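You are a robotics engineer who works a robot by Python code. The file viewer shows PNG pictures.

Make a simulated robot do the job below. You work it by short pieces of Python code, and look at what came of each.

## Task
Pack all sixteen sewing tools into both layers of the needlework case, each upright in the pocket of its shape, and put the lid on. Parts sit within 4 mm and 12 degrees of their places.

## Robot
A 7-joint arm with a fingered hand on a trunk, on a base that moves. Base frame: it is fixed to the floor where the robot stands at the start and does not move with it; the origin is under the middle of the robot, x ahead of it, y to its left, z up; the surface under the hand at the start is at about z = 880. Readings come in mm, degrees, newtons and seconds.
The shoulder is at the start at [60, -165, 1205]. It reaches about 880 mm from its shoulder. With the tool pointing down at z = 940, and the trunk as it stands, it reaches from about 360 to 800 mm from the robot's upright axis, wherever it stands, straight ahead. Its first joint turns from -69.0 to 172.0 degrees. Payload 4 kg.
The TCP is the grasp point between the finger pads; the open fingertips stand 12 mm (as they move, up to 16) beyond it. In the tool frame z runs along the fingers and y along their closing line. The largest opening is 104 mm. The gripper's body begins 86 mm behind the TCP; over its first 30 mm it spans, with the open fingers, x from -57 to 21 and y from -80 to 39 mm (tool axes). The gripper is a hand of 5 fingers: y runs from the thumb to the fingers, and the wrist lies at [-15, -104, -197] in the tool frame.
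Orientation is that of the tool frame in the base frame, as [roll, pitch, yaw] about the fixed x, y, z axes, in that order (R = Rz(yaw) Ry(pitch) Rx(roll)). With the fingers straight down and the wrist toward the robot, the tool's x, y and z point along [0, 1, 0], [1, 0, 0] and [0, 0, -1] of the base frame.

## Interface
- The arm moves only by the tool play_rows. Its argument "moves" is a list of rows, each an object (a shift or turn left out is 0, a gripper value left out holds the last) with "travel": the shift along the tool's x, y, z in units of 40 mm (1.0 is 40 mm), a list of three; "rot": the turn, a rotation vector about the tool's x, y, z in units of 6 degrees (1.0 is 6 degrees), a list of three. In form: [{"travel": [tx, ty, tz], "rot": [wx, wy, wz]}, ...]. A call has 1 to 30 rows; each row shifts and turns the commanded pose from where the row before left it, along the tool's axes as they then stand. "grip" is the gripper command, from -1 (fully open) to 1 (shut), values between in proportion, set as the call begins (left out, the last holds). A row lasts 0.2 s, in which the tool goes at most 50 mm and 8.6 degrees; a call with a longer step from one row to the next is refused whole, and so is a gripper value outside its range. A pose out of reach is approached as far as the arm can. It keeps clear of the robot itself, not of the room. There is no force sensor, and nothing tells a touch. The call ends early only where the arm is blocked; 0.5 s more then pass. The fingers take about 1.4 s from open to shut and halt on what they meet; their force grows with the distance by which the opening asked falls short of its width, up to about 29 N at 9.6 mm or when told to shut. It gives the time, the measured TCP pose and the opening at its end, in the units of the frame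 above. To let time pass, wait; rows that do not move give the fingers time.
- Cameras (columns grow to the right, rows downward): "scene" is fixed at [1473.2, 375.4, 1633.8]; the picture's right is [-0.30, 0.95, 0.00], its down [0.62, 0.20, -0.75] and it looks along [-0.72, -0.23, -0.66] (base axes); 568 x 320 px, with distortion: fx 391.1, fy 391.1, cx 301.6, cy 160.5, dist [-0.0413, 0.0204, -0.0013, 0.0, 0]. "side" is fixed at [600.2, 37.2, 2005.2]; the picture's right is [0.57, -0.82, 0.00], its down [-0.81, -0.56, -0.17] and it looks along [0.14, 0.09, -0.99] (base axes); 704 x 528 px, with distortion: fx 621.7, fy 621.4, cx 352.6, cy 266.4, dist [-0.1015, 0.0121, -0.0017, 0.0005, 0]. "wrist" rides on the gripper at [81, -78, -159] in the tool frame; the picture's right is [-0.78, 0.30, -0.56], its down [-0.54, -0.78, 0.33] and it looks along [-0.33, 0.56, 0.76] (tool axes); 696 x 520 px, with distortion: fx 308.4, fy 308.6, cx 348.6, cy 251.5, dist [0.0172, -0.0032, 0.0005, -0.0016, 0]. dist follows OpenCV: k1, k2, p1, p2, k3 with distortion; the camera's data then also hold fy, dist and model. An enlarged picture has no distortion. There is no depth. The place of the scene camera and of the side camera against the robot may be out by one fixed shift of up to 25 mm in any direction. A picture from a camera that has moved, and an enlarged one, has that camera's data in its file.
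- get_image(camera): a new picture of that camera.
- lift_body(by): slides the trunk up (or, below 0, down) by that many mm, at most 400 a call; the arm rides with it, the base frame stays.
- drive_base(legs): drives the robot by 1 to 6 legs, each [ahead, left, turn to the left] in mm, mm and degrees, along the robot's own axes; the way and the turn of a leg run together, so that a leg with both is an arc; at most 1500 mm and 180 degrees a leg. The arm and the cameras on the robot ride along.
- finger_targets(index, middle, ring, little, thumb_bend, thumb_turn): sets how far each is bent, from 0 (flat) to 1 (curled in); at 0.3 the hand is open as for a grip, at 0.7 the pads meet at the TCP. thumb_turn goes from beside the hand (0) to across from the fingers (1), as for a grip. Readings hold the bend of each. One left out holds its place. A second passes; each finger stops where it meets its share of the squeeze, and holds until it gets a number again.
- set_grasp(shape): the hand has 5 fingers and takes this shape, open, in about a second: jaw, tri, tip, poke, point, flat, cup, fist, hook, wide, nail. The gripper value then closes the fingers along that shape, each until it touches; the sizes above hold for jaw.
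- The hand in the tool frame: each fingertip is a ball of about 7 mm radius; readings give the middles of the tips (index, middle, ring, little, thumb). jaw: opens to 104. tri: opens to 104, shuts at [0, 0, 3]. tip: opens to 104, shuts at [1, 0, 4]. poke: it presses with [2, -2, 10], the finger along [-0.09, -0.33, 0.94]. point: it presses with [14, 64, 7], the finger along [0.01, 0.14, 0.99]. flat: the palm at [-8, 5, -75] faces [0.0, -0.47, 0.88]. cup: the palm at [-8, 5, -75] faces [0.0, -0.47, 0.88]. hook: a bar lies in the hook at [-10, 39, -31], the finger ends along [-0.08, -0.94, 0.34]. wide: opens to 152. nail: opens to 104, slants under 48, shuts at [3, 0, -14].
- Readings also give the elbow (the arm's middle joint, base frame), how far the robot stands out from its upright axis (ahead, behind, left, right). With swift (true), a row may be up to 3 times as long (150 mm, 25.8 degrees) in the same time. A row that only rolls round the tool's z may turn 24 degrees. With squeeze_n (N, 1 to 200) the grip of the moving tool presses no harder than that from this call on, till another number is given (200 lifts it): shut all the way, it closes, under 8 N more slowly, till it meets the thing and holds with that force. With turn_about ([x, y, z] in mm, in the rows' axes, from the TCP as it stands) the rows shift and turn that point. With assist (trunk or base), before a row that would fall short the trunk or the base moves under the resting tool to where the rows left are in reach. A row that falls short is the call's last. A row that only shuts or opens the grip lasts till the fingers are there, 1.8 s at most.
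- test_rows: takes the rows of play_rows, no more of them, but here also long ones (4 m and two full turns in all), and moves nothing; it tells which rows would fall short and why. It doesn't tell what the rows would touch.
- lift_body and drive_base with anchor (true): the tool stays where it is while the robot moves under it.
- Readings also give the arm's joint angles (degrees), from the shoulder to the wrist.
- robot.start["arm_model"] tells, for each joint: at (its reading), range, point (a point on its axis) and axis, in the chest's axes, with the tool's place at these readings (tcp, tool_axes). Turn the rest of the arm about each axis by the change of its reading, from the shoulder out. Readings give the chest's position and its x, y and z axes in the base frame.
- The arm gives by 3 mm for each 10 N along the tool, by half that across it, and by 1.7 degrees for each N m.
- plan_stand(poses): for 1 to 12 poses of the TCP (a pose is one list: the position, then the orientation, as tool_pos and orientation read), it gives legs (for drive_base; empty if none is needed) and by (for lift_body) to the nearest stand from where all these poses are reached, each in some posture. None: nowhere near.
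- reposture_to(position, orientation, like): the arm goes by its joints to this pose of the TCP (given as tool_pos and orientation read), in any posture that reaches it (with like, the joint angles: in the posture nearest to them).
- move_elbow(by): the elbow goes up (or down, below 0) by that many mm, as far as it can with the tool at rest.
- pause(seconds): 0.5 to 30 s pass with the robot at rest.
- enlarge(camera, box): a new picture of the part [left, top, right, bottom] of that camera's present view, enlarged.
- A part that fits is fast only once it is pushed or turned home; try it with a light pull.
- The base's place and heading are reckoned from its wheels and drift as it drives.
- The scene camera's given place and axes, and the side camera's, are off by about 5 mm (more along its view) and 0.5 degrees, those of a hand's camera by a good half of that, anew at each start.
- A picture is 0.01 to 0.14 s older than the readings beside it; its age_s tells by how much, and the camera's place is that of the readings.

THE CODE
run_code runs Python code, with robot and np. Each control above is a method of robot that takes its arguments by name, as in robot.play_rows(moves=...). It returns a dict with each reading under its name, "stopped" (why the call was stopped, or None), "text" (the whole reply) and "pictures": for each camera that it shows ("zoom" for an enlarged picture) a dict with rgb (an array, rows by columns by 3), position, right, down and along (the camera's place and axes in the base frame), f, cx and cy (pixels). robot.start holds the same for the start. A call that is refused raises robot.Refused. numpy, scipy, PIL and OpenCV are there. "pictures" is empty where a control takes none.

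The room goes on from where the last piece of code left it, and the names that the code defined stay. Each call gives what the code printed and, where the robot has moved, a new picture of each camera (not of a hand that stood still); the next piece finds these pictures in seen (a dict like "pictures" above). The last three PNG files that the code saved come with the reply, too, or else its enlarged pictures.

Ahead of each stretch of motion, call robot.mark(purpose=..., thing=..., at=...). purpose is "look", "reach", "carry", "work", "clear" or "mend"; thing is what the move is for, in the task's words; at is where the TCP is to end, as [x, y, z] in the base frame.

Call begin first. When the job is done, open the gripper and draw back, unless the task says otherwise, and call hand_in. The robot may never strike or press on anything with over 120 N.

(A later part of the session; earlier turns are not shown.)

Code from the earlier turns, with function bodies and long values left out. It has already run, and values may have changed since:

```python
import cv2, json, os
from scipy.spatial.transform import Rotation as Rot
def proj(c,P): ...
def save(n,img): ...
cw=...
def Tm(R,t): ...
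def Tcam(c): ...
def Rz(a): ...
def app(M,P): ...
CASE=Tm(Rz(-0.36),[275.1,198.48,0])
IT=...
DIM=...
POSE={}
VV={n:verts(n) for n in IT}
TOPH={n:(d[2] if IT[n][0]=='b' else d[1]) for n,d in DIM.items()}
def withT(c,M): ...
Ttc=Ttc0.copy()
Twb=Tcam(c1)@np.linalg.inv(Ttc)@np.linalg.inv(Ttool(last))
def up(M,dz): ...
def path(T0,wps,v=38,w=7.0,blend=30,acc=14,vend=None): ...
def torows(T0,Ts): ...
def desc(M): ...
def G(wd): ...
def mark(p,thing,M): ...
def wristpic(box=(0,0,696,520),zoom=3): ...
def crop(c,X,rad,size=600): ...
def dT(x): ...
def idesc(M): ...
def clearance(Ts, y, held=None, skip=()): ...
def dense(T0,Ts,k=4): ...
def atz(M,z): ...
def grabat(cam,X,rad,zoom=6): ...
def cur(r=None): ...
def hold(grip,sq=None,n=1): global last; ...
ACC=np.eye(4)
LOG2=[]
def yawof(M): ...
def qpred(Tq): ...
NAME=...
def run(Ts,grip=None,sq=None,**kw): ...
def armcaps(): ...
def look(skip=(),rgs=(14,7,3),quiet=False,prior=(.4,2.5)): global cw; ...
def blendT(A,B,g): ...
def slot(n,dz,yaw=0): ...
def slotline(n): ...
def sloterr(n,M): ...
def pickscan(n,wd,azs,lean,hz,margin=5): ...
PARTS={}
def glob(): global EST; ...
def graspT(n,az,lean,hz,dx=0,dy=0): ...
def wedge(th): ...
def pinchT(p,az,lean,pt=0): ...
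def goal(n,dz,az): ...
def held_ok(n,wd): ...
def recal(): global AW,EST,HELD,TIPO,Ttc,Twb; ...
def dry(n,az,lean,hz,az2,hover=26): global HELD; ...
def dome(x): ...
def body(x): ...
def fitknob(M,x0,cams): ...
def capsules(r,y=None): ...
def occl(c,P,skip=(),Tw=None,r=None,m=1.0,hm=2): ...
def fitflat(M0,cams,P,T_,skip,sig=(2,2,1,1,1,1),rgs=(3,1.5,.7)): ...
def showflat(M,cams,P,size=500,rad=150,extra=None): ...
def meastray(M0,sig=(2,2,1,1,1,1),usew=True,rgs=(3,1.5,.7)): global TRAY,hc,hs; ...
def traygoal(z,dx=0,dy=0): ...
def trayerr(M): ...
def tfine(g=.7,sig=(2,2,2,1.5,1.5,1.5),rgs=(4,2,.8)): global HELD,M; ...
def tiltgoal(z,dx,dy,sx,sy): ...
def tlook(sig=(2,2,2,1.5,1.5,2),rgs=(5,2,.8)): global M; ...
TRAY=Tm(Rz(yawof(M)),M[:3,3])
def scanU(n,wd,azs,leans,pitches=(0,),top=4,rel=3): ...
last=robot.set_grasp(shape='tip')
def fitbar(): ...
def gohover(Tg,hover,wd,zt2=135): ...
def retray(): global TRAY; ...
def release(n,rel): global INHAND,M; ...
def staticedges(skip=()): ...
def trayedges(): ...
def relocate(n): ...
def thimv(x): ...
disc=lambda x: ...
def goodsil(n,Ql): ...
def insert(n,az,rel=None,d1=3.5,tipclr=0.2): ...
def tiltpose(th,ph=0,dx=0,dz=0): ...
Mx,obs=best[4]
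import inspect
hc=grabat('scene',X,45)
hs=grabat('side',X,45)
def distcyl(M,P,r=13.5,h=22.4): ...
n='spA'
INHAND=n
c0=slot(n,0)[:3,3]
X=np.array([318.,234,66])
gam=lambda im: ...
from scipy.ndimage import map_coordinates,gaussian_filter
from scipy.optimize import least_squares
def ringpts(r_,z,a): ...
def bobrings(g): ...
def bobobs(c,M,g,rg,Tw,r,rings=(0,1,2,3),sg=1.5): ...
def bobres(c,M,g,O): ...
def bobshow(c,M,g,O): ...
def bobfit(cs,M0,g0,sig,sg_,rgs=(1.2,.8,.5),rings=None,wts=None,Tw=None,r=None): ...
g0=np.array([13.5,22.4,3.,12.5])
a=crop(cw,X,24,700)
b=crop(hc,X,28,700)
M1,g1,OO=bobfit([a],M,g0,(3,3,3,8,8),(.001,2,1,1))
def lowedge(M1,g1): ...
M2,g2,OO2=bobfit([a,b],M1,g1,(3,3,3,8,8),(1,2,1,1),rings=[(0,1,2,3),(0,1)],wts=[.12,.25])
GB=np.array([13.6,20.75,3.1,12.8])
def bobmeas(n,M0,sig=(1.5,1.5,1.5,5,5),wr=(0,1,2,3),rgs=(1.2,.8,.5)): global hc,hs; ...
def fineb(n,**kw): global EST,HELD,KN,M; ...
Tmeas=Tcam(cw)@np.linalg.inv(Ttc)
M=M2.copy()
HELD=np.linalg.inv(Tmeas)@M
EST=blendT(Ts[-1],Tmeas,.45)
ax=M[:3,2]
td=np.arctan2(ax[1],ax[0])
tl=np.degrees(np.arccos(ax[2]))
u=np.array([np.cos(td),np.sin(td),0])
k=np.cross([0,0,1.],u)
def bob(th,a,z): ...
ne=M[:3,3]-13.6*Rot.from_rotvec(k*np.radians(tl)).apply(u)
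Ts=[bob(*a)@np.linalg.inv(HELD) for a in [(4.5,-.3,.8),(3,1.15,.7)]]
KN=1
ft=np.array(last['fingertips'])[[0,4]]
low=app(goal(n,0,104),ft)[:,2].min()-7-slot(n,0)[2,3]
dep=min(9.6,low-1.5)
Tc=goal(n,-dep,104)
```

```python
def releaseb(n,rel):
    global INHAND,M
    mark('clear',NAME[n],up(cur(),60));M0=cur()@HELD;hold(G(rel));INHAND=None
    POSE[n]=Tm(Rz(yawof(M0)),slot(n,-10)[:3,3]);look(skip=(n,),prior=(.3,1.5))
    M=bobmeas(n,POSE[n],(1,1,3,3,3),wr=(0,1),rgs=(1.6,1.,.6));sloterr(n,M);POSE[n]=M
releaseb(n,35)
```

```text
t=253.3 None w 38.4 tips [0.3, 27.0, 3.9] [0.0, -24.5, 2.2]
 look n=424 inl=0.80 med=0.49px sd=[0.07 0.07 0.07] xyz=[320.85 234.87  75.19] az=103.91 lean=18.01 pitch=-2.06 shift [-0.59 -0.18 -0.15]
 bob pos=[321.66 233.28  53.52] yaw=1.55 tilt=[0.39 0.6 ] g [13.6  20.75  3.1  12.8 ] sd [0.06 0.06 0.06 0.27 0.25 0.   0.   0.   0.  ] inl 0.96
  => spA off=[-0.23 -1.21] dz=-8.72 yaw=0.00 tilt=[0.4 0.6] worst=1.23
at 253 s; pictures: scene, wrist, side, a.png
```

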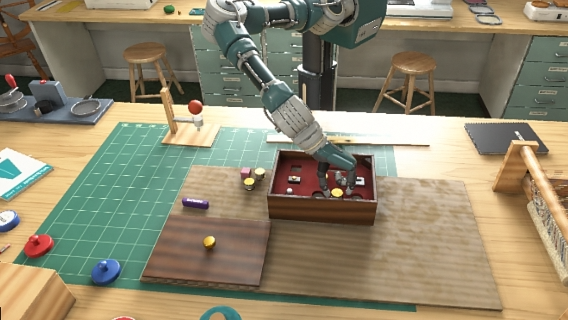

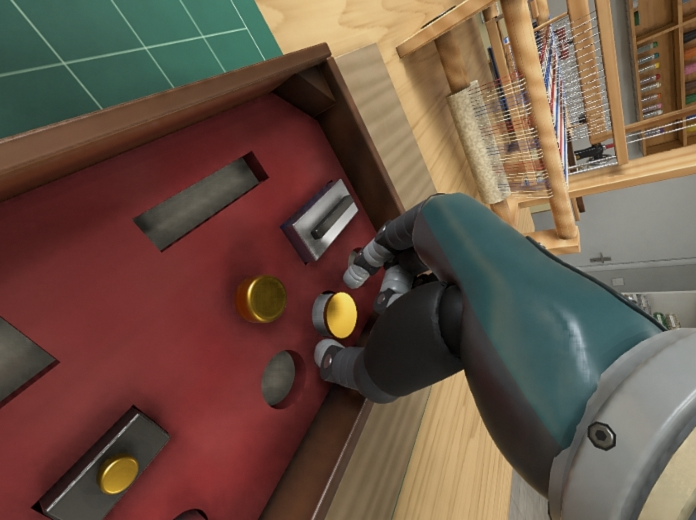

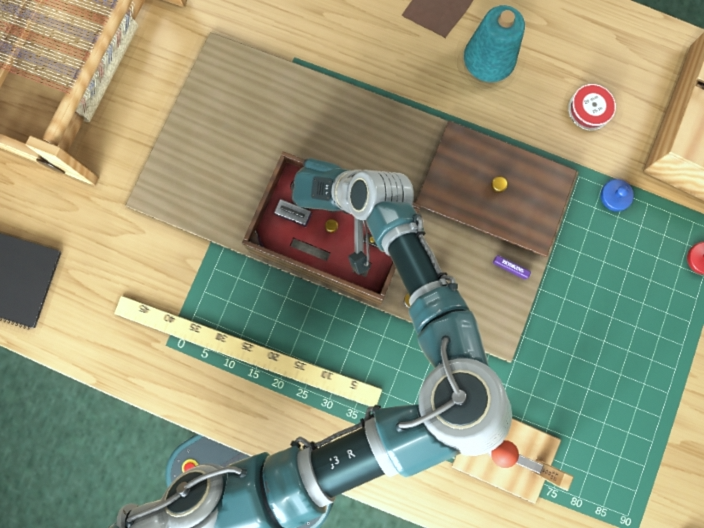

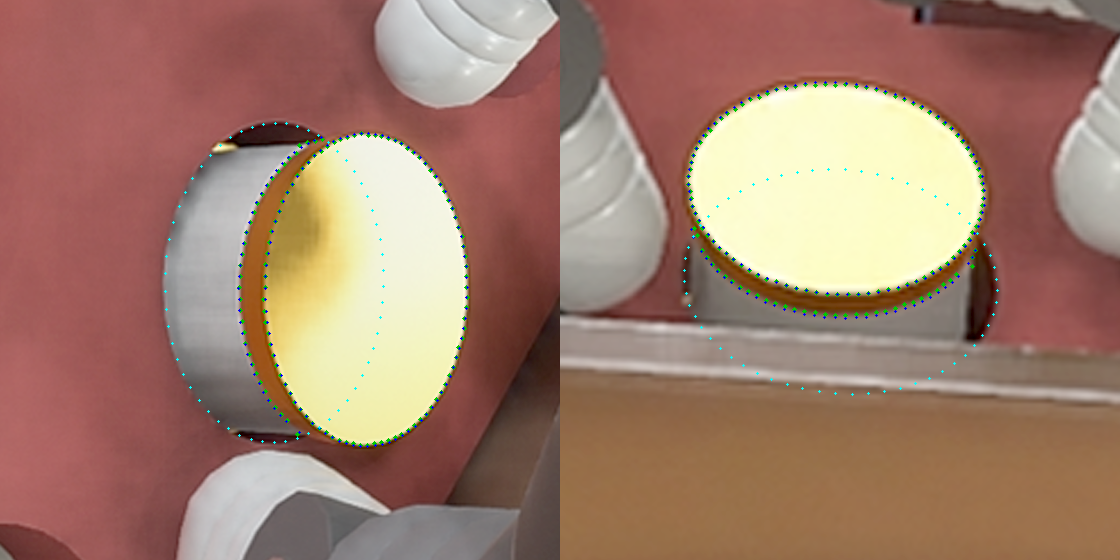

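```python
n='spB';relocate('spB');relocate('spC');relocate('pink')
for m in('spB','spC','pink'):print(idesc(POSE[m]))
for lean in (0,8,15):
    print('lean',lean)
    for az in (50,60,70,80):
        Tq=pinchT(slot(n,8.8)[:3,3],az,lean,-2);cl=clearance([up(Tq,z) for z in (0,4,8,16,25,35)],24.5,None,(n,));cl.pop('tray',None);print(' place',az,cl,*qpred(Tq))
    pickscan(n,27,(20,40,55,70,85,100),(lean,-2),15.5)
save('a.png',np.hstack([crop(grabat(cm,np.array([235.,0,18]),70),np.array([235.,0,18]),65,600)['rgb'] for cm in('scene','side')]))
```

```text
fit spB dx [-1.8  -0.62  0.   -0.   -0.    0.  ] sd [0.15 0.14 0.02 0.02 0.02 0.01] n [125, 0] inl 0.72
 fit spC dx [-1.88 -0.53  0.    0.   -0.    0.  ] sd [0.16 0.15 0.02 0.02 0.02 0.01] n [120, 0] inl 0.75
 fit pink dx [-0.08 -0.07 -0.   -0.   -0.   -0.83] sd [0.22 0.15 0.02 0.02 0.02 1.15] n [90, 0] inl 0.80
pos=[254.     1.88   8.2 ] yaw=0.00 tilt=[-0.  0.]
pos=[212.42  23.17   8.2 ] yaw=0.00 tilt=[-0. -0.]
pos=[211.92 -15.94   8.2 ] yaw=-6.68 tilt=[-0.  0.]
lean 0
 place 50 {'wall': 4.2, 'spA': 8.1, 'trayknob': 17.4} [ 18 118 -57 101 136 -19 -30] 0.3
 place 60 {'spA': 3.5, 'wall': 6.6} [ 27 114 -60  97 138 -28 -44] 0.0
 place 70 {'spA': -0.4, 'wall': 9.3} [ 32 111 -62  93 140 -37 -56] 0.0
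 place 80 {'spA': -2.7, 'wall': 10.3} [ 36 108 -62  88 142 -46 -66] 0.1
20 {'pink': -5.2, 'spC': 12.0} [ 36 129 -96 109 162  -1 -47] 0.0
40 {'pink': -0.1} [  48  128 -100  102  162  -18  -69] 0.2
55 {'pink': 5.4} [  53  126 -100   96  162  -31  -82] 0.0
70 {'pink': 12.1} [  54  123 -100   90  162  -43  -94] 0.0
85 {'pink': 19.4, 'wall': 19.6} [  52  119  -98   84  162  -54 -106] 0.0
100 {'spC': 15.0} [  48  116  -95   78  161  -64 -117] 0.0
lean 8
 place 50 {'wall': 5.8, 'spA': 6.5, 'trayknob': 15.7} [  4 124 -51 106 129  -7 -21] 0.0
 place 60 {'spA': 2.4, 'wall': 9.9, 'black': 19.9} [ 18 118 -56 103 131 -17 -38] 0.1
 place 70 {'spA': -1.1, 'wall': 13.3} [ 28 114 -61 100 135 -26 -53] 0.0
 place 80 {'spA': -3.1, 'wall': 14.8} [ 35 111 -64  96 138 -35 -66] 0.1
20 {'pink': -5.5, 'spC': 10.5} [ 23 129 -89 114 162  10 -45] 0.0
40 {'pink': -1.2, 'wall': 18.1} [ 43 129 -98 108 160  -7 -69] 0.0
55 {'pink': 4.1, 'wall': 16.4} [  51  129 -100  103  161  -20  -85] 0.0
70 {'pink': 10.6, 'wall': 17.1} [  54  127 -101   97  162  -33  -99] 0.0
85 {'pink': 17.8, 'wall': 19.2} [  54  124 -100   91  162  -45 -111] 0.0
100 {'spC': 13.2} [  53  120  -98   85  161  -56 -122] 0.0
lean 15
 place 50 {'spA': 5.1, 'wall': 6.9, 'trayknob': 13.4} [-13 134 -47 111 129   8 -14] 0.2
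 place 60 {'spA': 1.1, 'wall': 12.1, 'trayknob': 18.4, 'black': 19.5} [  4 125 -52 108 128  -4 -32] 0.0
 place 70 {'spA': -1.7, 'wall': 16.6, 'black': 18.8} [ 21 118 -59 105 130 -15 -50] 0.0
 place 80 {'spA': -3.5, 'wall': 19.0} [ 33 114 -65 101 135 -25 -66] 0.0
20 {'pink': -5.8, 'spC': 9.2, 'wall': 15.2} [  8 129 -82 118 162  20 -41] 0.0
40 {'pink': -2.1, 'wall': 10.5, 'spC': 19.0} [ 37 129 -96 113 156   4 -67] 0.0
55 {'pink': 2.9, 'wall': 10.4} [  50  130 -101  108  156  -11  -85] 0.0
70 {'pink': 8.8, 'wall': 13.3} [  56  129 -103  102  159  -25 -101] 0.0
85 {'pink': 15.3, 'wall': 18.8} [  58  127 -103   96  161  -38 -115] 0.0
100 {'spC': 11.7} [  58  124 -102   89  161  -50 -127] 0.0
at 253 s; pictures: a.png
```

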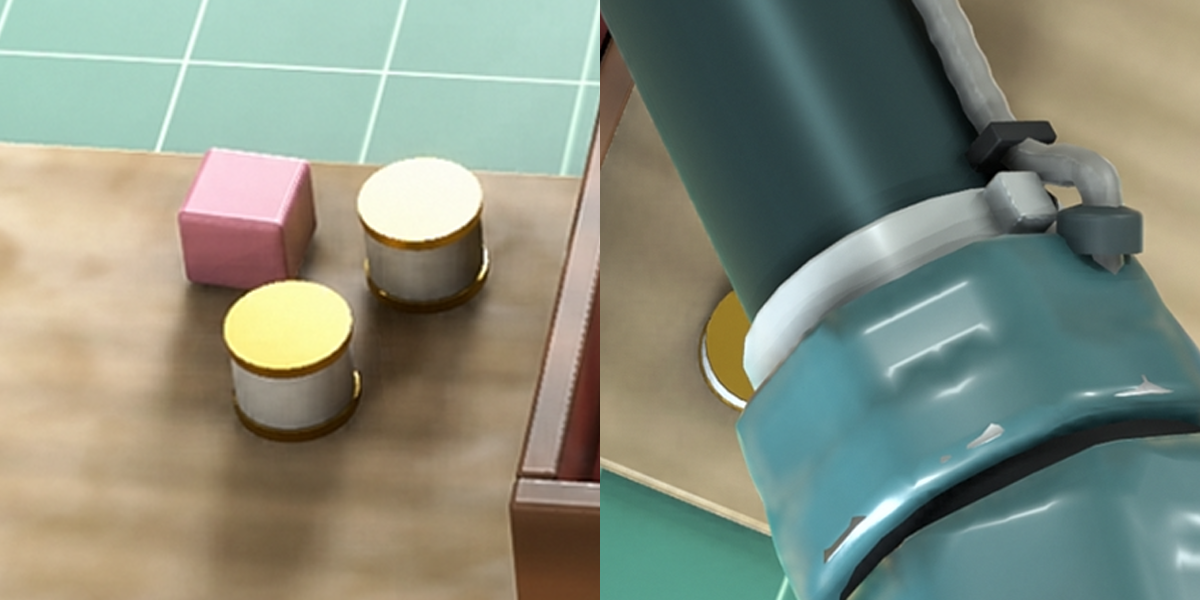

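```python
def setH(H):
    global GB
    for m in ('spA','spB','spC'):
        VV[m]=VV[m]*[1,1,H/GB[1]];P_=PARTS[m][0].copy();P_[:,2]+=H-GB[1];PARTS[m]=(P_,PARTS[m][1]);TOPH[m]=H+.2;IT[m][1]=[27.2,H,.3]
    GB=np.array([GB[0],H,GB[2],GB[3]])
setH(22.1);POSE['spA'][2,3]-=1.3
relocate('spB');relocate('spC')
for m in('spB','spC'):print(idesc(POSE[m]))
n='spB';Tg=graspT(n,62,(4,-2),16.0)
glob();T0_=cur();Ts=path(T0_,[atz(T0_,135),atz(Tg,135),up(Tg,24)],v=38,blend=[30,45],acc=14)
print(len(Ts),clearance(dense(T0_,Ts)[4:],26.5),clearance(dense(T0_,Ts)[:5],26.5));print(robot.test_rows(moves=torows(cur(),Ts))['text'][:60])
mark('reach',NAME[n],Tg);run(Ts)
pred=cur();look(rgs=(20,10,5,3));EST=blendT(pred,cur(),.7)
X=POSE[n][:3,3]+[0,0,10];hc=grabat('scene',X,45);hs=grabat('side',X,45);cs=[crop(c,X,26,560) for c in (cw,hc,hs)]
M1,g1,OO=bobfit(cs,POSE[n],GB,(2,2,.05,.05,.05),(1,2,1,1),rings=[(0,1,2,3),(0,1,3),(0,)],wts=[.12,.3,.3],rgs=(1.6,1,.6))
save('a.png',np.hstack([bobshow(c,M1,g1,O) for c,O in zip(cs,OO)]))
```

```text
fit spB dx [ 1.21  0.36 -0.   -0.    0.    0.  ] sd [0.11 0.11 0.02 0.02 0.02 0.01] n [169, 0] inl 1.00
 fit spC dx [ 1.29  0.32 -0.   -0.    0.    0.  ] sd [0.12 0.12 0.02 0.02 0.02 0.01] n [160, 0] inl 0.99
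pos=[255.22   2.24   8.2 ] yaw=0.00 tilt=[-0.  0.]
pos=[213.71  23.49   8.2 ] yaw=0.00 tilt=[0. 0.]
13 {'spA': 7.5, 'tray': 12.9, 'spB': 13.4, 'wall': 17.5, 'pink': 18.8} {'tray': 2.6, 'spA': 3.4, 'silver': 15.6, 'wall': 17.5}
every row is in reach
fingertips at the last pose, as now be
t=257.2 goal xyz=[255.39   2.93  51.5 ] az=61.86 lean=4.00 pitch=-2.00 read-goal [ 0.4 -0.7  0.1] w 36.3 q [ 67 131 -99  98 138 -40 -71] tips [-0.2, 23.6, 4.3] [0.0, -24.5, 2.2]
 look n=576 inl=0.78 med=0.49px sd=[0.11 0.11 0.09] xyz=[255.88   2.33  51.8 ] az=62.03 lean=3.84 pitch=-1.87 shift [ 0.49 -0.6   0.3 ]
 bob pos=[255.57   2.5    8.26] yaw=0.00 tilt=[-0.02 -0.  ] g [13.4  22.18  2.95 12.64] sd [0.04 0.03 0.05 0.05 0.05 0.03 0.08 0.11 0.06] inl 0.95
at 257 s; pictures: scene, wrist, side, a.png
```

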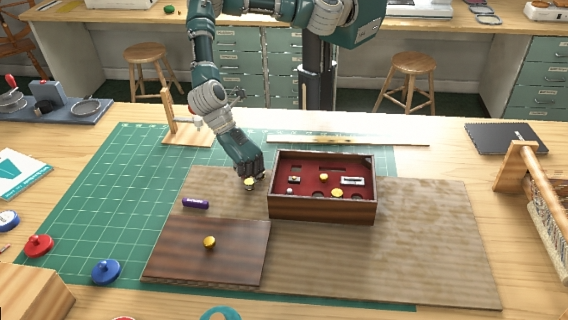

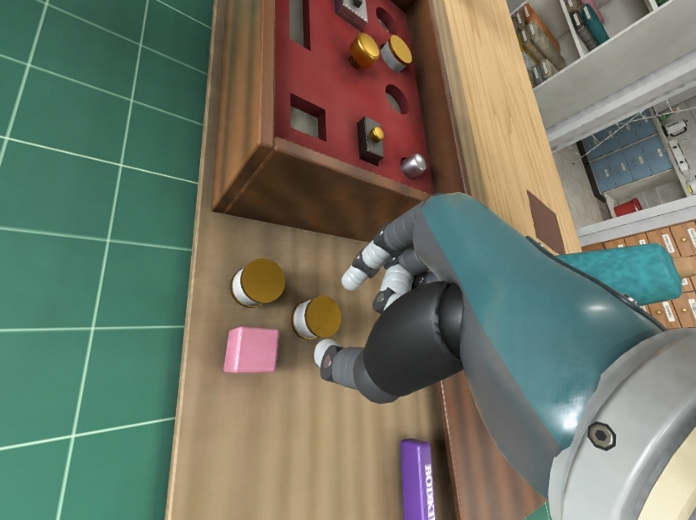

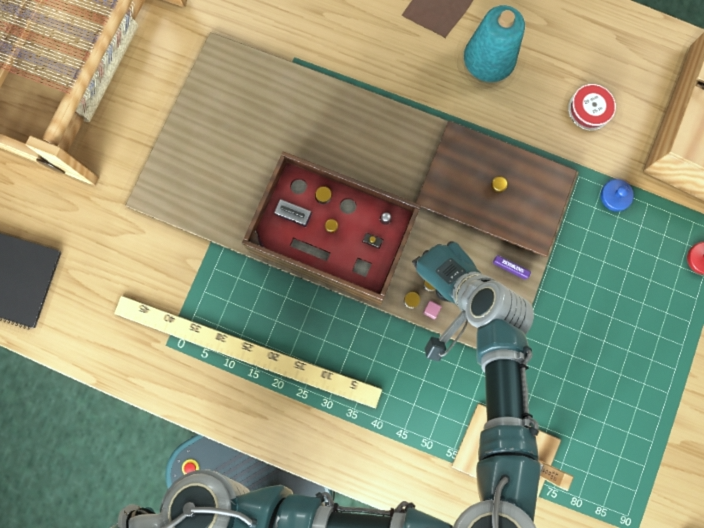

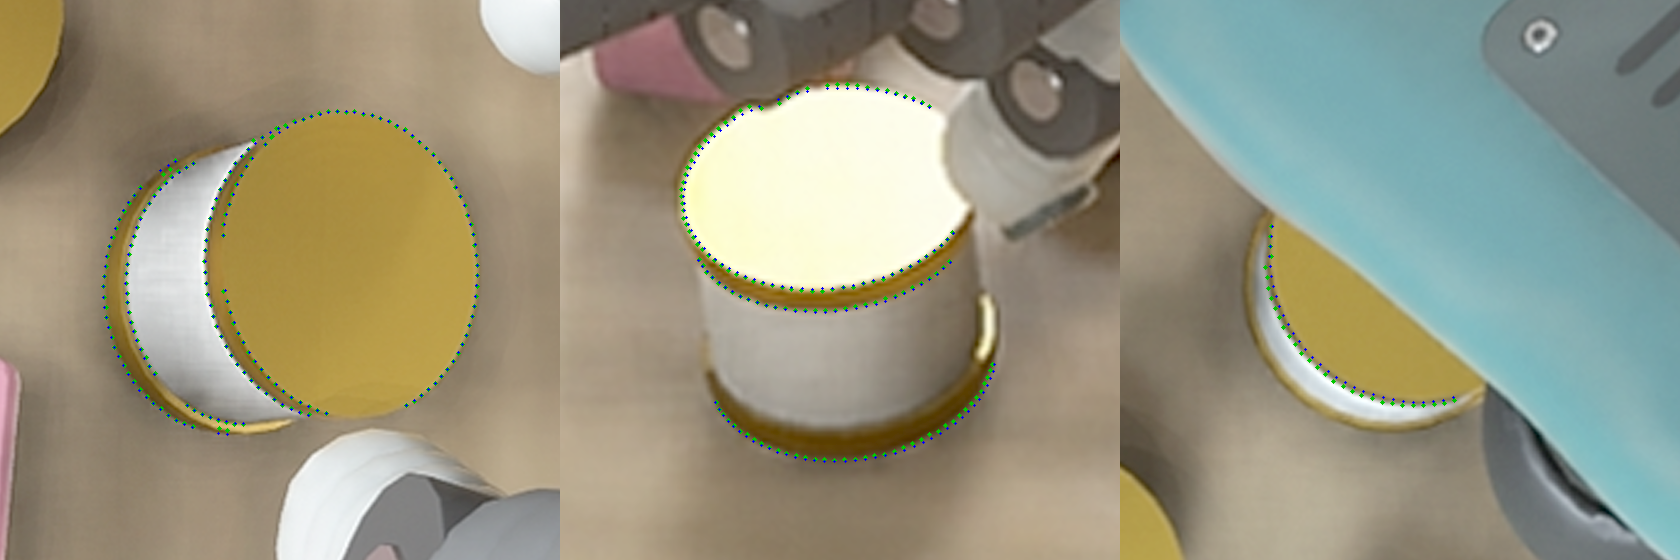

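```python
ims=[]
for c in (cw,hc):
    d=crop(c,X,22,900);im=gam(d['rgb'])
    for r_,z,col in [(13.5,0,(255,0,0)),(13.5,3,(0,255,0)),(13.5,22.1,(0,0,255)),(12.6,3,(255,0,255))]:
        for u_ in proj(d,app(M1,ringpts(r_,z,np.radians(np.arange(0,360,5.))))): cv2.circle(im,tuple(np.round(u_).astype(int)),1,col,-1)
    ims.append(im)
save('a.png',np.hstack(ims))
```

```text
at 257 s; pictures: a.png
```

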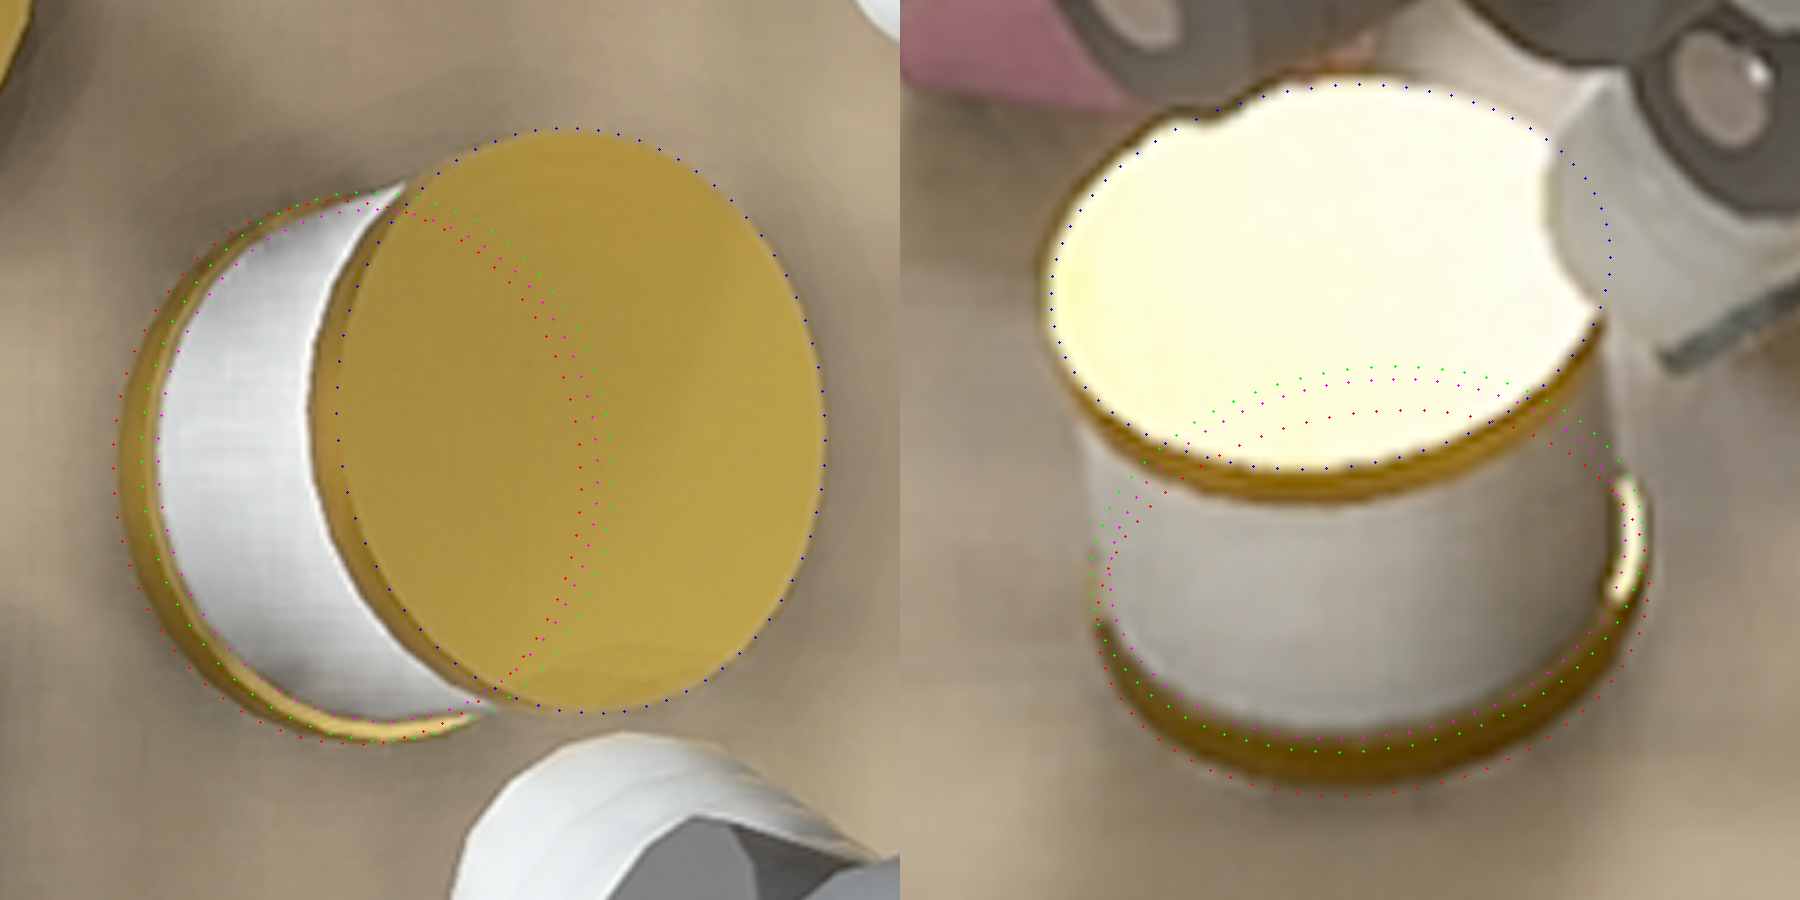

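```python
for nm,A in [('HELD',HELD),('Mx',Mx),('M2',M2),('cur',cur()),('Ttc',Ttc),('ACC',ACC),('AW',AW),('TRAY',TRAY),('CASE',CASE),('Twb',Twb)]+[(k_,v) for k_,v in POSE.items()]:
    R_=A[:3,:3];print(nm,np.abs(R_.T@R_-np.eye(3)).max().round(4),end='; ')
print()
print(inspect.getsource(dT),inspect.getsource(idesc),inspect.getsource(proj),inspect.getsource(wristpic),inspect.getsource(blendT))
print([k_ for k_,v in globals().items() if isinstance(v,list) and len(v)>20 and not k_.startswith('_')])
print(HELD.round(3))
save('a.png',ims[0][::3,::3])
```

```text
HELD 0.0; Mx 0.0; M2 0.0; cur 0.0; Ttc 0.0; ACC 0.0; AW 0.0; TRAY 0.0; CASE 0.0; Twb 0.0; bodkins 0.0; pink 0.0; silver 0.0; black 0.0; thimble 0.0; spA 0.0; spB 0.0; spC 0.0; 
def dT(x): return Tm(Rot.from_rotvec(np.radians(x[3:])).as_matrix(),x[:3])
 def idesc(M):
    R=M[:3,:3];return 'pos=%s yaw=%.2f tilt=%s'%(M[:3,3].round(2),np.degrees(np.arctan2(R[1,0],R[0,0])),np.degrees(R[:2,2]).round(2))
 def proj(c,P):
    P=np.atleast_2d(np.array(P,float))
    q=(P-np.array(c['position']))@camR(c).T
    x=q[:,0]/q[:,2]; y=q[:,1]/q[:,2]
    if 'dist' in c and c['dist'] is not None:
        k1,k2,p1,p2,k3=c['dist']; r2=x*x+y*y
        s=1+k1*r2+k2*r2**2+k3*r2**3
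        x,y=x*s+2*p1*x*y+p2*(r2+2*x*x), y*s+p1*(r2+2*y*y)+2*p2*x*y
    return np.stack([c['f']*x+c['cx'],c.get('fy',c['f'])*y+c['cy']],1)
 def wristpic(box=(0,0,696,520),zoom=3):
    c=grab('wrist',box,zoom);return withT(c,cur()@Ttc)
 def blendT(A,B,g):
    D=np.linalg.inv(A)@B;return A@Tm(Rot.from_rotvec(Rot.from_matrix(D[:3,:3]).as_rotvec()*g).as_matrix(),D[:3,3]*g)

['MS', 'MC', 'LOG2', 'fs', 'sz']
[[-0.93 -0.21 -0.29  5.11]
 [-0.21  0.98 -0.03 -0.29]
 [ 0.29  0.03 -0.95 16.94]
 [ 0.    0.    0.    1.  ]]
at 257 s; pictures: a.png
```

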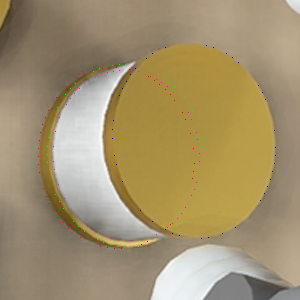

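```python
for idx,P0 in [(-3,[321.72,234.17,57.84]),(-2,[321.66,233.28,53.52])]:
    c=withT(cw,LOG2[idx][2]);c['rgb']=cw['rgb'];Mq=Tm(np.eye(3),P0);d=crop(c,Mq[:3,3]+[0,0,10],26,560);print(c['position'])
    for r_,z in [(13.6,20.75),(13.6,17.65)]:
        uv=proj(d,app(Mq,ringpts(r_,z,np.radians(np.arange(0,360,2.)))));print(uv.min(0).round(),uv.max(0).round())
    uv=proj(d,app(slot('spA',0),ringpts(14.5,0,np.radians(np.arange(0,360,2.)))));print('rim',uv.min(0).round(),uv.max(0).round())
print(HELD@np.eye(4));Tt=LOG2[-3][2]@np.linalg.inv(Ttc);print(idesc(Tt@HELD))
save('a.png',ims[0][::3,::3])
```

```text
[219.99 134.54 202.27]
[262. 126.] [462. 436.]
[236. 128.] [436. 435.]
rim [126. 126.] [341. 438.]
[218.28 135.45 201.64]
[259. 127.] [462. 438.]
[233. 129.] [437. 436.]
rim [163. 116.] [380. 433.]
[[-0.93 -0.22 -0.29  5.11]
 [-0.22  0.98 -0.03 -0.29]
 [ 0.29  0.03 -0.96 16.94]
 [ 0.    0.    0.    1.  ]]
pos=[321.72 234.17  57.84] yaw=1.52 tilt=[-0.34 -0.38]
at 257 s; pictures: a.png
```

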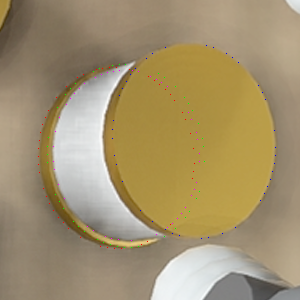

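```python
def bobobs(c,M,g,rg,Tw,r,rings=(0,1,2,3),sg=1.5):
    im=gaussian_filter(cv2.cvtColor(c['rgb'],cv2.COLOR_RGB2LAB).astype(float),(sg,sg,0));out=[]
    cl=app(np.linalg.inv(M),[c['position']])[0];a0=np.arctan2(cl[1],cl[0]);pm=c['f']/np.linalg.norm(cl)
    for k_ in rings:
        r_,z=bobrings(g)[k_];a=a0+np.radians(np.arange(86,275,4.) if k_==0 else np.arange(-72,73,4.))
        Q=app(M,ringpts(r_,z,a));uv=proj(c,Q);tn=proj(c,app(M,ringpts(r_,z,a+.01)))-uv;tn/=np.linalg.norm(tn,axis=1)[:,None];nn=np.c_[tn[:,1],-tn[:,0]]
        nn*=np.sign(((uv-proj(c,app(M,[[0,0,z]])))*nn).sum(1))[:,None]
        s=np.arange(-rg*pm,rg*pm+.01,.25);P=uv[:,None]+s[None,:,None]*nn[:,None]
        v=np.stack([map_coordinates(im[...,j],[P[...,1],P[...,0]],order=1,mode='nearest') for j in range(3)],-1)
        d=np.gradient(v,axis=1)*4*pm;gr=np.linalg.norm(d,axis=2)
        if k_ in(1,2,3): gr=gr*((d[...,2]*(1 if k_==2 else -1))>4)
        j=gr.argmax(1);ok=(j>1)&(j<len(s)-2)&(gr.max(1)>22)
        ok&=~occl(c,Q,('spA','spB','spC','tray'),Tw,r,hm=.3)
        out.append((k_,a[ok],P[np.arange(len(a)),j][ok],nn[ok],pm))
    return out
def bobshow(c,M,g,O):
    im=gam(c['rgb']);cl=app(np.linalg.inv(M),[c['position']])[0];a0=np.arctan2(cl[1],cl[0])
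    for k_,a,P,nn,pm in O:
        for u_ in P: cv2.circle(im,tuple(np.round(u_).astype(int)),2,(0,200,0),-1)
    for k_,(r_,z) in enumerate(bobrings(g)):
        for u_ in proj(c,app(M,ringpts(r_,z,a0+np.radians(np.arange(0,360,6.) if k_==0 else np.arange(-84,85,6.))))): cv2.circle(im,tuple(np.round(u_).astype(int)),1,(0,0,255),-1)
    return im
setH(22.15);GB=np.array([13.45,22.15,3.0,12.6])
M1,g1,OO=bobfit(cs,POSE[n],GB,(2,2,2,5,5),(.001,)*4,rings=[(0,1,2,3),(0,1,3),(0,)],wts=[.12,.3,.3],rgs=(1.8,1,.6));print([[len(o[1]) for o in O] for O in OO])
POSE[n]=Tm(np.eye(3),[255.57,2.5,8.2])
def descend(n,Tg,wd,tol=(1.2,2.0)):
    global EST
    print(' clearance',clearance([Tg,up(Tg,8),up(Tg,16)],wd/2+7,None,(n,)))
    run(path(cur(),[Tg],v=14,acc=7),grip=G(wd) if abs(wd-last['gripper_width'])>3 else None)
    look();e=(np.linalg.inv(Tg)@cur())[:3,3];print(' off in tool',e.round(2))
    if abs(e[0])>tol[0] or abs(e[1])>tol[1] or abs(e[2])>1.8:
        EST=blendT(Tg,cur(),.7);run([Tg,Tg]);look()
def gripb(n,sq=10):
    global INHAND,HELD,M
    hold(1,sq);look(skip=(n,),prior=(.06,.6));M=bobmeas(n,POSE[n],(2,2,.8,4,4),rgs=(1.8,1.,.6))
    INHAND=n;HELD=np.linalg.inv(cur())@M;POSE[n]=M;print('  bobbin in tool',app(HELD,[[0,0,15]]).round(1))
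Tg=graspT(n,62,(4,-2),16.0);descend(n,Tg,37);gripb(n)
```

```text
bob pos=[255.48   2.47   8.47] yaw=0.00 tilt=[ 0.06 -0.02] g [13.45 22.15  3.   12.6 ] sd [0.04 0.04 0.07 0.28 0.2  0.   0.   0.   0.  ] inl 0.95
[[44, 36, 37, 33], [31, 30, 37], [0]]
 clearance {'pink': 9.2, 'wall': 18.8}
t=258.5 goal xyz=[255.75   3.19  27.5 ] az=61.86 lean=4.00 pitch=-2.00 read-goal [-0.4 -1.2  0.5] w 36.3 q [  70  129 -103   97  138  -37  -72] tips [-0.2, 23.6, 4.3] [0.0, -24.5, 2.2]
 look n=463 inl=0.77 med=0.67px sd=[0.11 0.11 0.08] xyz=[256.01   3.43  27.3 ] az=62.01 lean=3.90 pitch=-1.90 shift [ 0.27  0.24 -0.2 ]
 off in tool [-0.11  0.34  0.2 ]
t=259.7 None w 24.9 tips [1.0, 18.2, 4.2] [-0.2, -18.4, 1.7]
 look n=429 inl=0.76 med=0.62px sd=[0.09 0.09 0.08] xyz=[255.59   2.96  26.84] az=62.00 lean=3.90 pitch=-1.93 shift [-0.42 -0.47 -0.46]
 bob pos=[255.68   2.61   8.76] yaw=-0.00 tilt=[0.36 0.24] g [13.45 22.15  3.   12.6 ] sd [0.09 0.05 0.13 0.35 0.22 0.   0.   0.   0.  ] inl 0.98
  bobbin in tool [[-0.1 -0.1  3.1]]
at 260 s; pictures: scene, wrist, side, a.png
```

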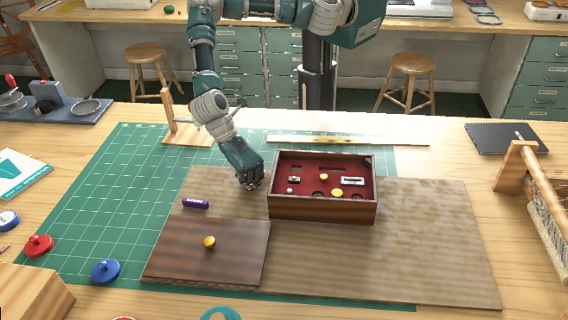

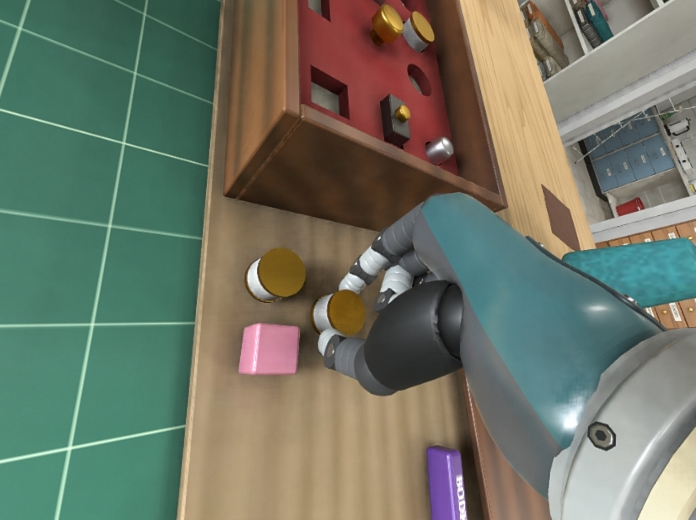

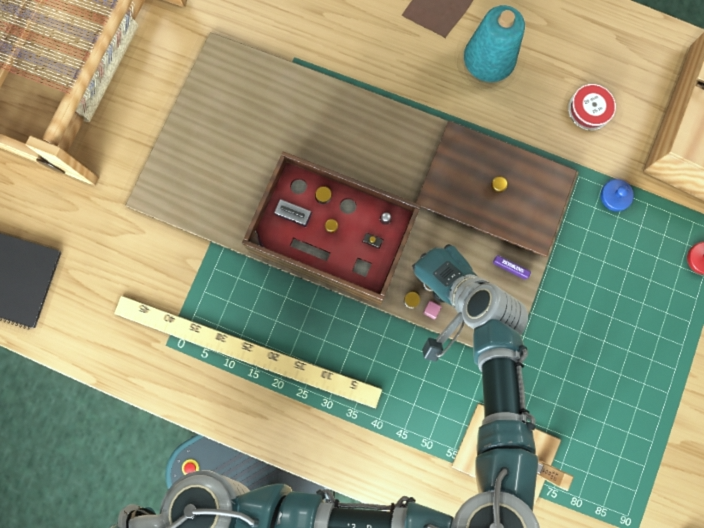

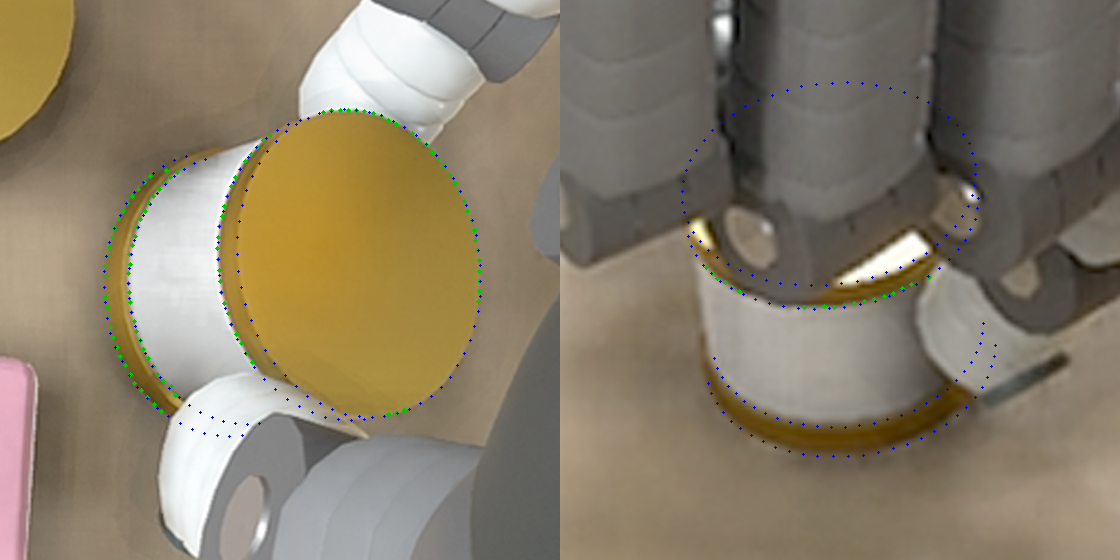

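```python
def carryb(n,az,zt=135,h1=5,h2=1.3,minclr=1.0):
    global KN
    glob();Tp=goal(n,h1,az);T0_=cur();y=last['gripper_width']/2+6.5
    Ts=path(T0_,[atz(T0_,zt),atz(Tp,zt),Tp],v=34,blend=[35,22],acc=12,vend=7)
    cl=clearance(dense(T0_,Ts)[3:],y,app(HELD,VV[n][::3]),(n,));print(' carry',len(Ts),cl,'release',clearance([goal(n,-6,az)],y+4,None,(n,)),qpred(Tp))
    if cl.get('wall',99)<minclr: raise RuntimeError('too near the wall')
    mark('carry',NAME[n],goal(n,-7,az));run(Ts+[Tp]);KN=0;fineb(n,sig=(.6,.6,.4,4,4),rgs=(1.8,1,.6))
    Tq=goal(n,h2,az);run(path(cur(),[Tq],v=5,w=2,acc=4)+[Tq]);return fineb(n,sig=(.5,.5,.3,2,2))
carryb(n,55)
```

```text
carry 14 {'tray': 5.1, 'wall': 10.7, 'spA': 12.0, 'pink': 12.7, 'spC': 19.5, 'trayknob': 19.6} release {'tray': 0.4, 'spA': 5.3, 'wall': 7.7, 'trayknob': 18.8} (array([ 30, 116, -61, 102, 120, -25, -24]), np.float64(0.0))
t=263.7 goal xyz=[321.23 187.78  85.32] az=55.00 lean=4.11 pitch=-1.55 read-goal [ 0.5  0.3 -2.6] w 23.7 q [ 27 118 -60 103 123 -22 -26] tips [1.0, 18.2, 4.2] [-0.1, -17.7, 3.1]
 look n=445 inl=0.77 med=0.45px sd=[0.13 0.12 0.09] xyz=[320.97 187.07  84.04] az=55.12 lean=4.27 pitch=-1.53 shift [-0.25 -0.72 -1.28]
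 bob pos=[321.24 186.98  65.82] yaw=-6.87 tilt=[0.31 0.27] g [13.45 22.15  3.   12.6 ] sd [0.12 0.05 0.18 0.36 0.22 0.   0.   0.   0.  ] inl 0.97
  highest bottom edge [-9.97 -9.7   3.68] outermost [ -4.05 -13.38   3.66] 13.98
  bobbin in tool [[-0.1  0.3  3.2]]
  => spB off=[-0.15 -0.51] dz=3.58 yaw=0.00 tilt=[0.3 0.3] worst=0.53
t=264.6 goal xyz=[321.02 187.49  81.76] az=55.00 lean=4.37 pitch=-1.12 read-goal [-1.1 -0.1  1.1] w 23.7 q [ 28 117 -61 104 123 -22 -27] tips [1.0, 18.2, 4.2] [-0.1, -17.7, 3.1]
 look n=442 inl=0.78 med=0.49px sd=[0.13 0.13 0.09] xyz=[321.11 187.26  83.  ] az=55.10 lean=4.32 pitch=-1.34 shift [ 0.09 -0.23  1.24]
 bob pos=[321.51 187.19  64.69] yaw=-6.89 tilt=[0.14 0.23] g [13.45 22.15  3.   12.6 ] sd [0.07 0.05 0.11 0.35 0.22 0.   0.   0.   0.  ] inl 0.96
  highest bottom edge [ -6.99 -11.72   2.52] outermost [  5.39 -12.67   2.49] 13.77
  bobbin in tool [[-0.1  0.3  3.3]]
  => spB off=[ 0.12 -0.3 ] dz=2.45 yaw=0.00 tilt=[0.1 0.2] worst=0.32
at 265 s; pictures: scene, wrist, side, a.png
```

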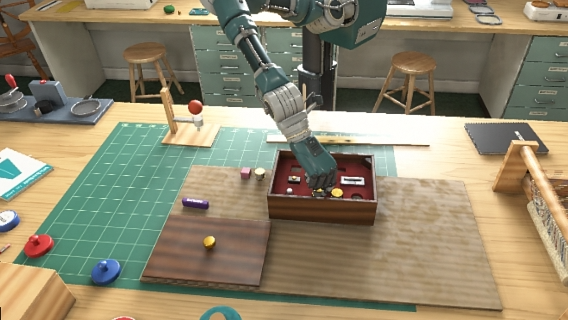

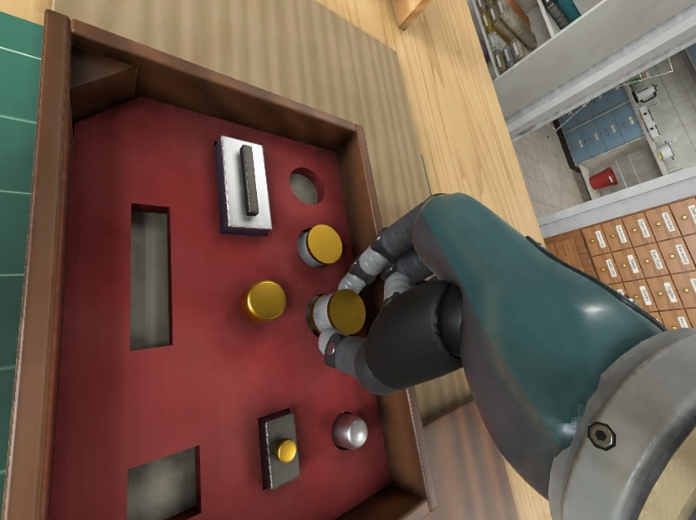

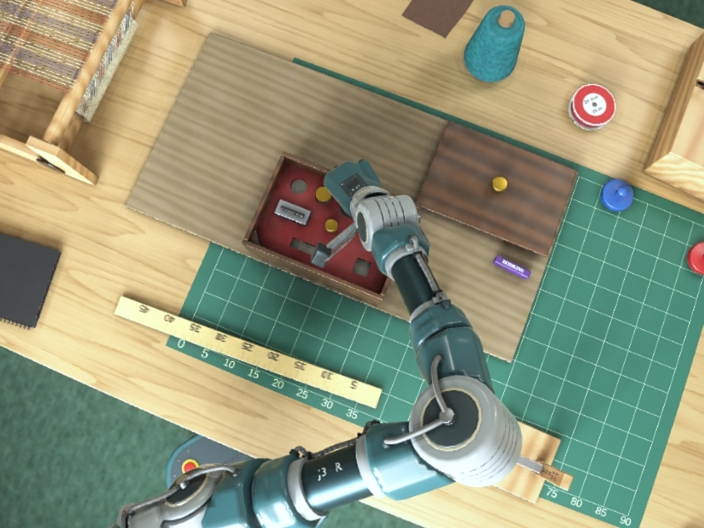

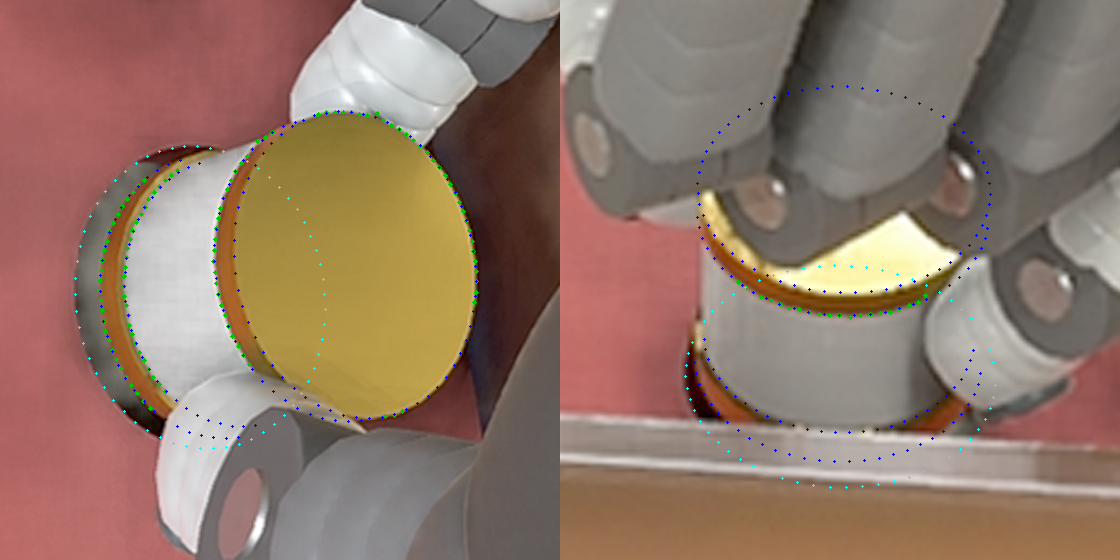

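```python
def enterb(n,az,d=4.3):
    z0=(np.linalg.inv(slot(n,0))@cur()@HELD)[2,3]
    run([goal(n,min(z0,1.0),az),goal(n,-1.2,az),goal(n,-d,az)]);return fineb(n,sig=(.8,.8,.6,5,5),wr=(0,1,2),rgs=(1.6,1,.6))
enterb(n,55)
```

```text
t=265.5 goal xyz=[320.96 187.48  76.24] az=55.00 lean=4.30 pitch=-1.07 read-goal [ 1.4 -0.2  1.8] w 23.7 q [ 28 117 -61 104 123 -21 -27] tips [1.0, 18.2, 4.2] [-0.1, -17.7, 3.1]
 look n=431 inl=0.79 med=0.43px sd=[0.13 0.12 0.09] xyz=[320.66 187.77  77.51] az=55.14 lean=4.29 pitch=-0.84 shift [-0.29  0.29  1.26]
 bob pos=[320.17 189.54  59.3 ] yaw=-6.76 tilt=[ 1.76 -4.58] g [13.45 22.15  3.   12.6 ] sd [0.11 0.06 0.13 0.48 0.41 0.   0.   0.   0.  ] inl 0.66
  highest bottom edge [-6.5  14.37 -1.79] outermost [-8.56 13.27 -1.81] 15.79
  bobbin in tool [[0.6 0.5 3.2]]
  => spB off=[-1.25  2.04] dz=-2.94 yaw=0.00 tilt=[ 1.8 -4.6] worst=2.39
at 266 s; pictures: scene, wrist, side, a.png
```

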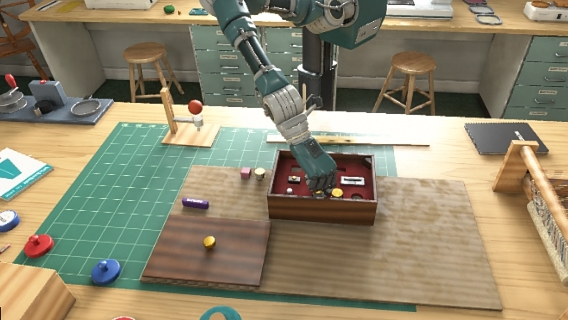

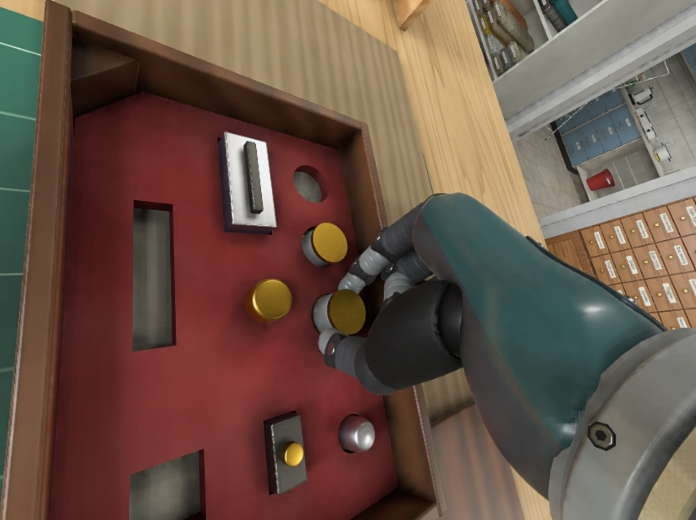

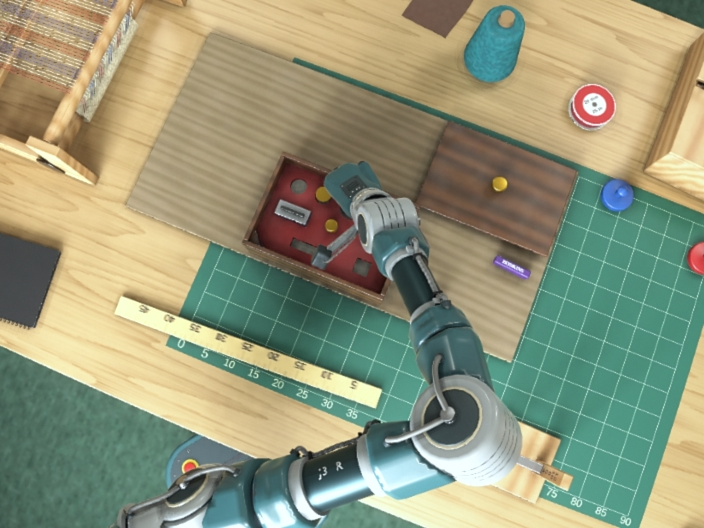

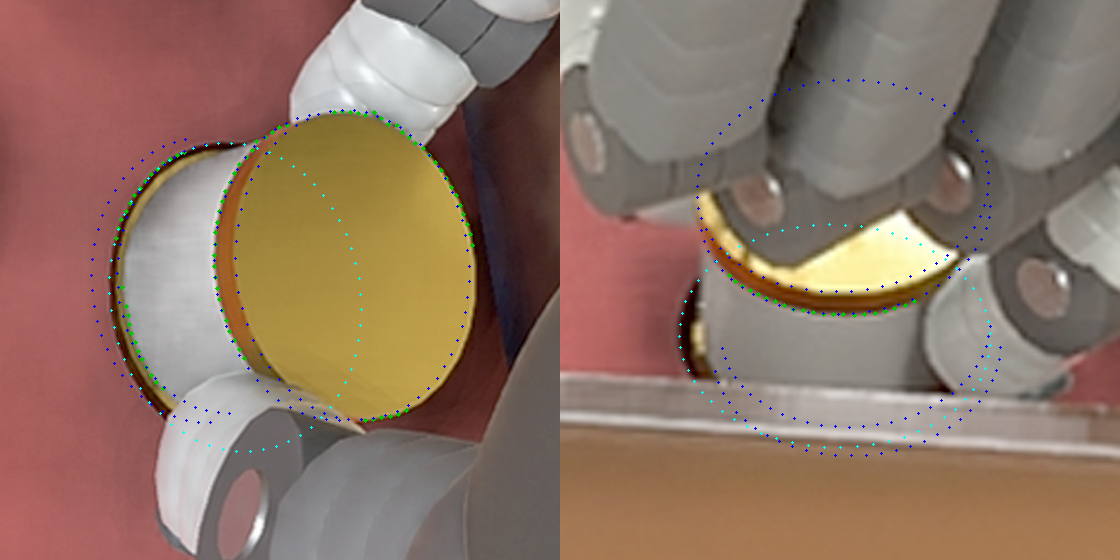

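```python
Tmeas=Tcam(cw)@np.linalg.inv(Ttc)
M=bobmeas(n,Tm(Rz(-6.8),[321.1,187.8,59.2]),sig=(.5,.5,.4,2,2),wr=(0,1),rgs=(1,.6));HELD=np.linalg.inv(Tmeas)@M;w_,dz,tl=sloterr(n,M);print(app(HELD,[[0,0,15]]))
assert w_<1.2 and tl<2
def finishb(n,az,rel=35,clr=1.2):
    ft=np.array(last['fingertips'])[[0,4]];low=app(goal(n,0,az),ft)[:,2].min()-7-slot(n,0)[2,3]
    dep=min(9.6,low-clr);print(' depth',dep);run(path(cur(),[goal(n,-dep,az)],v=3.5,acc=4));releaseb(n,rel)
finishb(n,55,34)
```

```text
bob pos=[321.17 187.79  59.15] yaw=-6.80 tilt=[-0.08 -0.03] g [13.45 22.15  3.   12.6 ] sd [0.12 0.08 0.13 0.69 0.39 0.   0.   0.   0.  ] inl 0.96
  => spB off=[-0.23  0.3 ] dz=-3.09 yaw=0.00 tilt=[-0.1 -0. ] worst=0.38
[[-0.14  0.33  3.37]]
 depth 5.60644987922134
t=266.1 goal xyz=[320.91 187.48  74.99] az=55.00 lean=4.25 pitch=-0.91 read-goal [-0.2 -0.5 -0.5] w 23.7 q [ 28 117 -62 104 123 -20 -27] tips [1.0, 18.2, 4.2] [-0.1, -17.7, 3.1]
t=267.3 None w 33.1 tips [1.1, 25.2, 4.3] [-0.1, -23.2, 3.3]
 look n=438 inl=0.78 med=0.46px sd=[0.12 0.12 0.08] xyz=[320.95 187.24  74.9 ] az=55.14 lean=4.31 pitch=-0.85 shift [ 0.03 -0.24 -0.09]
 bob pos=[321.34 187.18  52.3 ] yaw=-6.94 tilt=[0.01 0.1 ] g [13.45 22.15  3.   12.6 ] sd [0.1  0.06 0.11 0.52 0.35 0.   0.   0.   0.  ] inl 0.96
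  => spB off=[-0.05 -0.3 ] dz=-9.94 yaw=0.00 tilt=[0.  0.1] worst=0.31
at 267 s; pictures: scene, wrist, side, a.png
```

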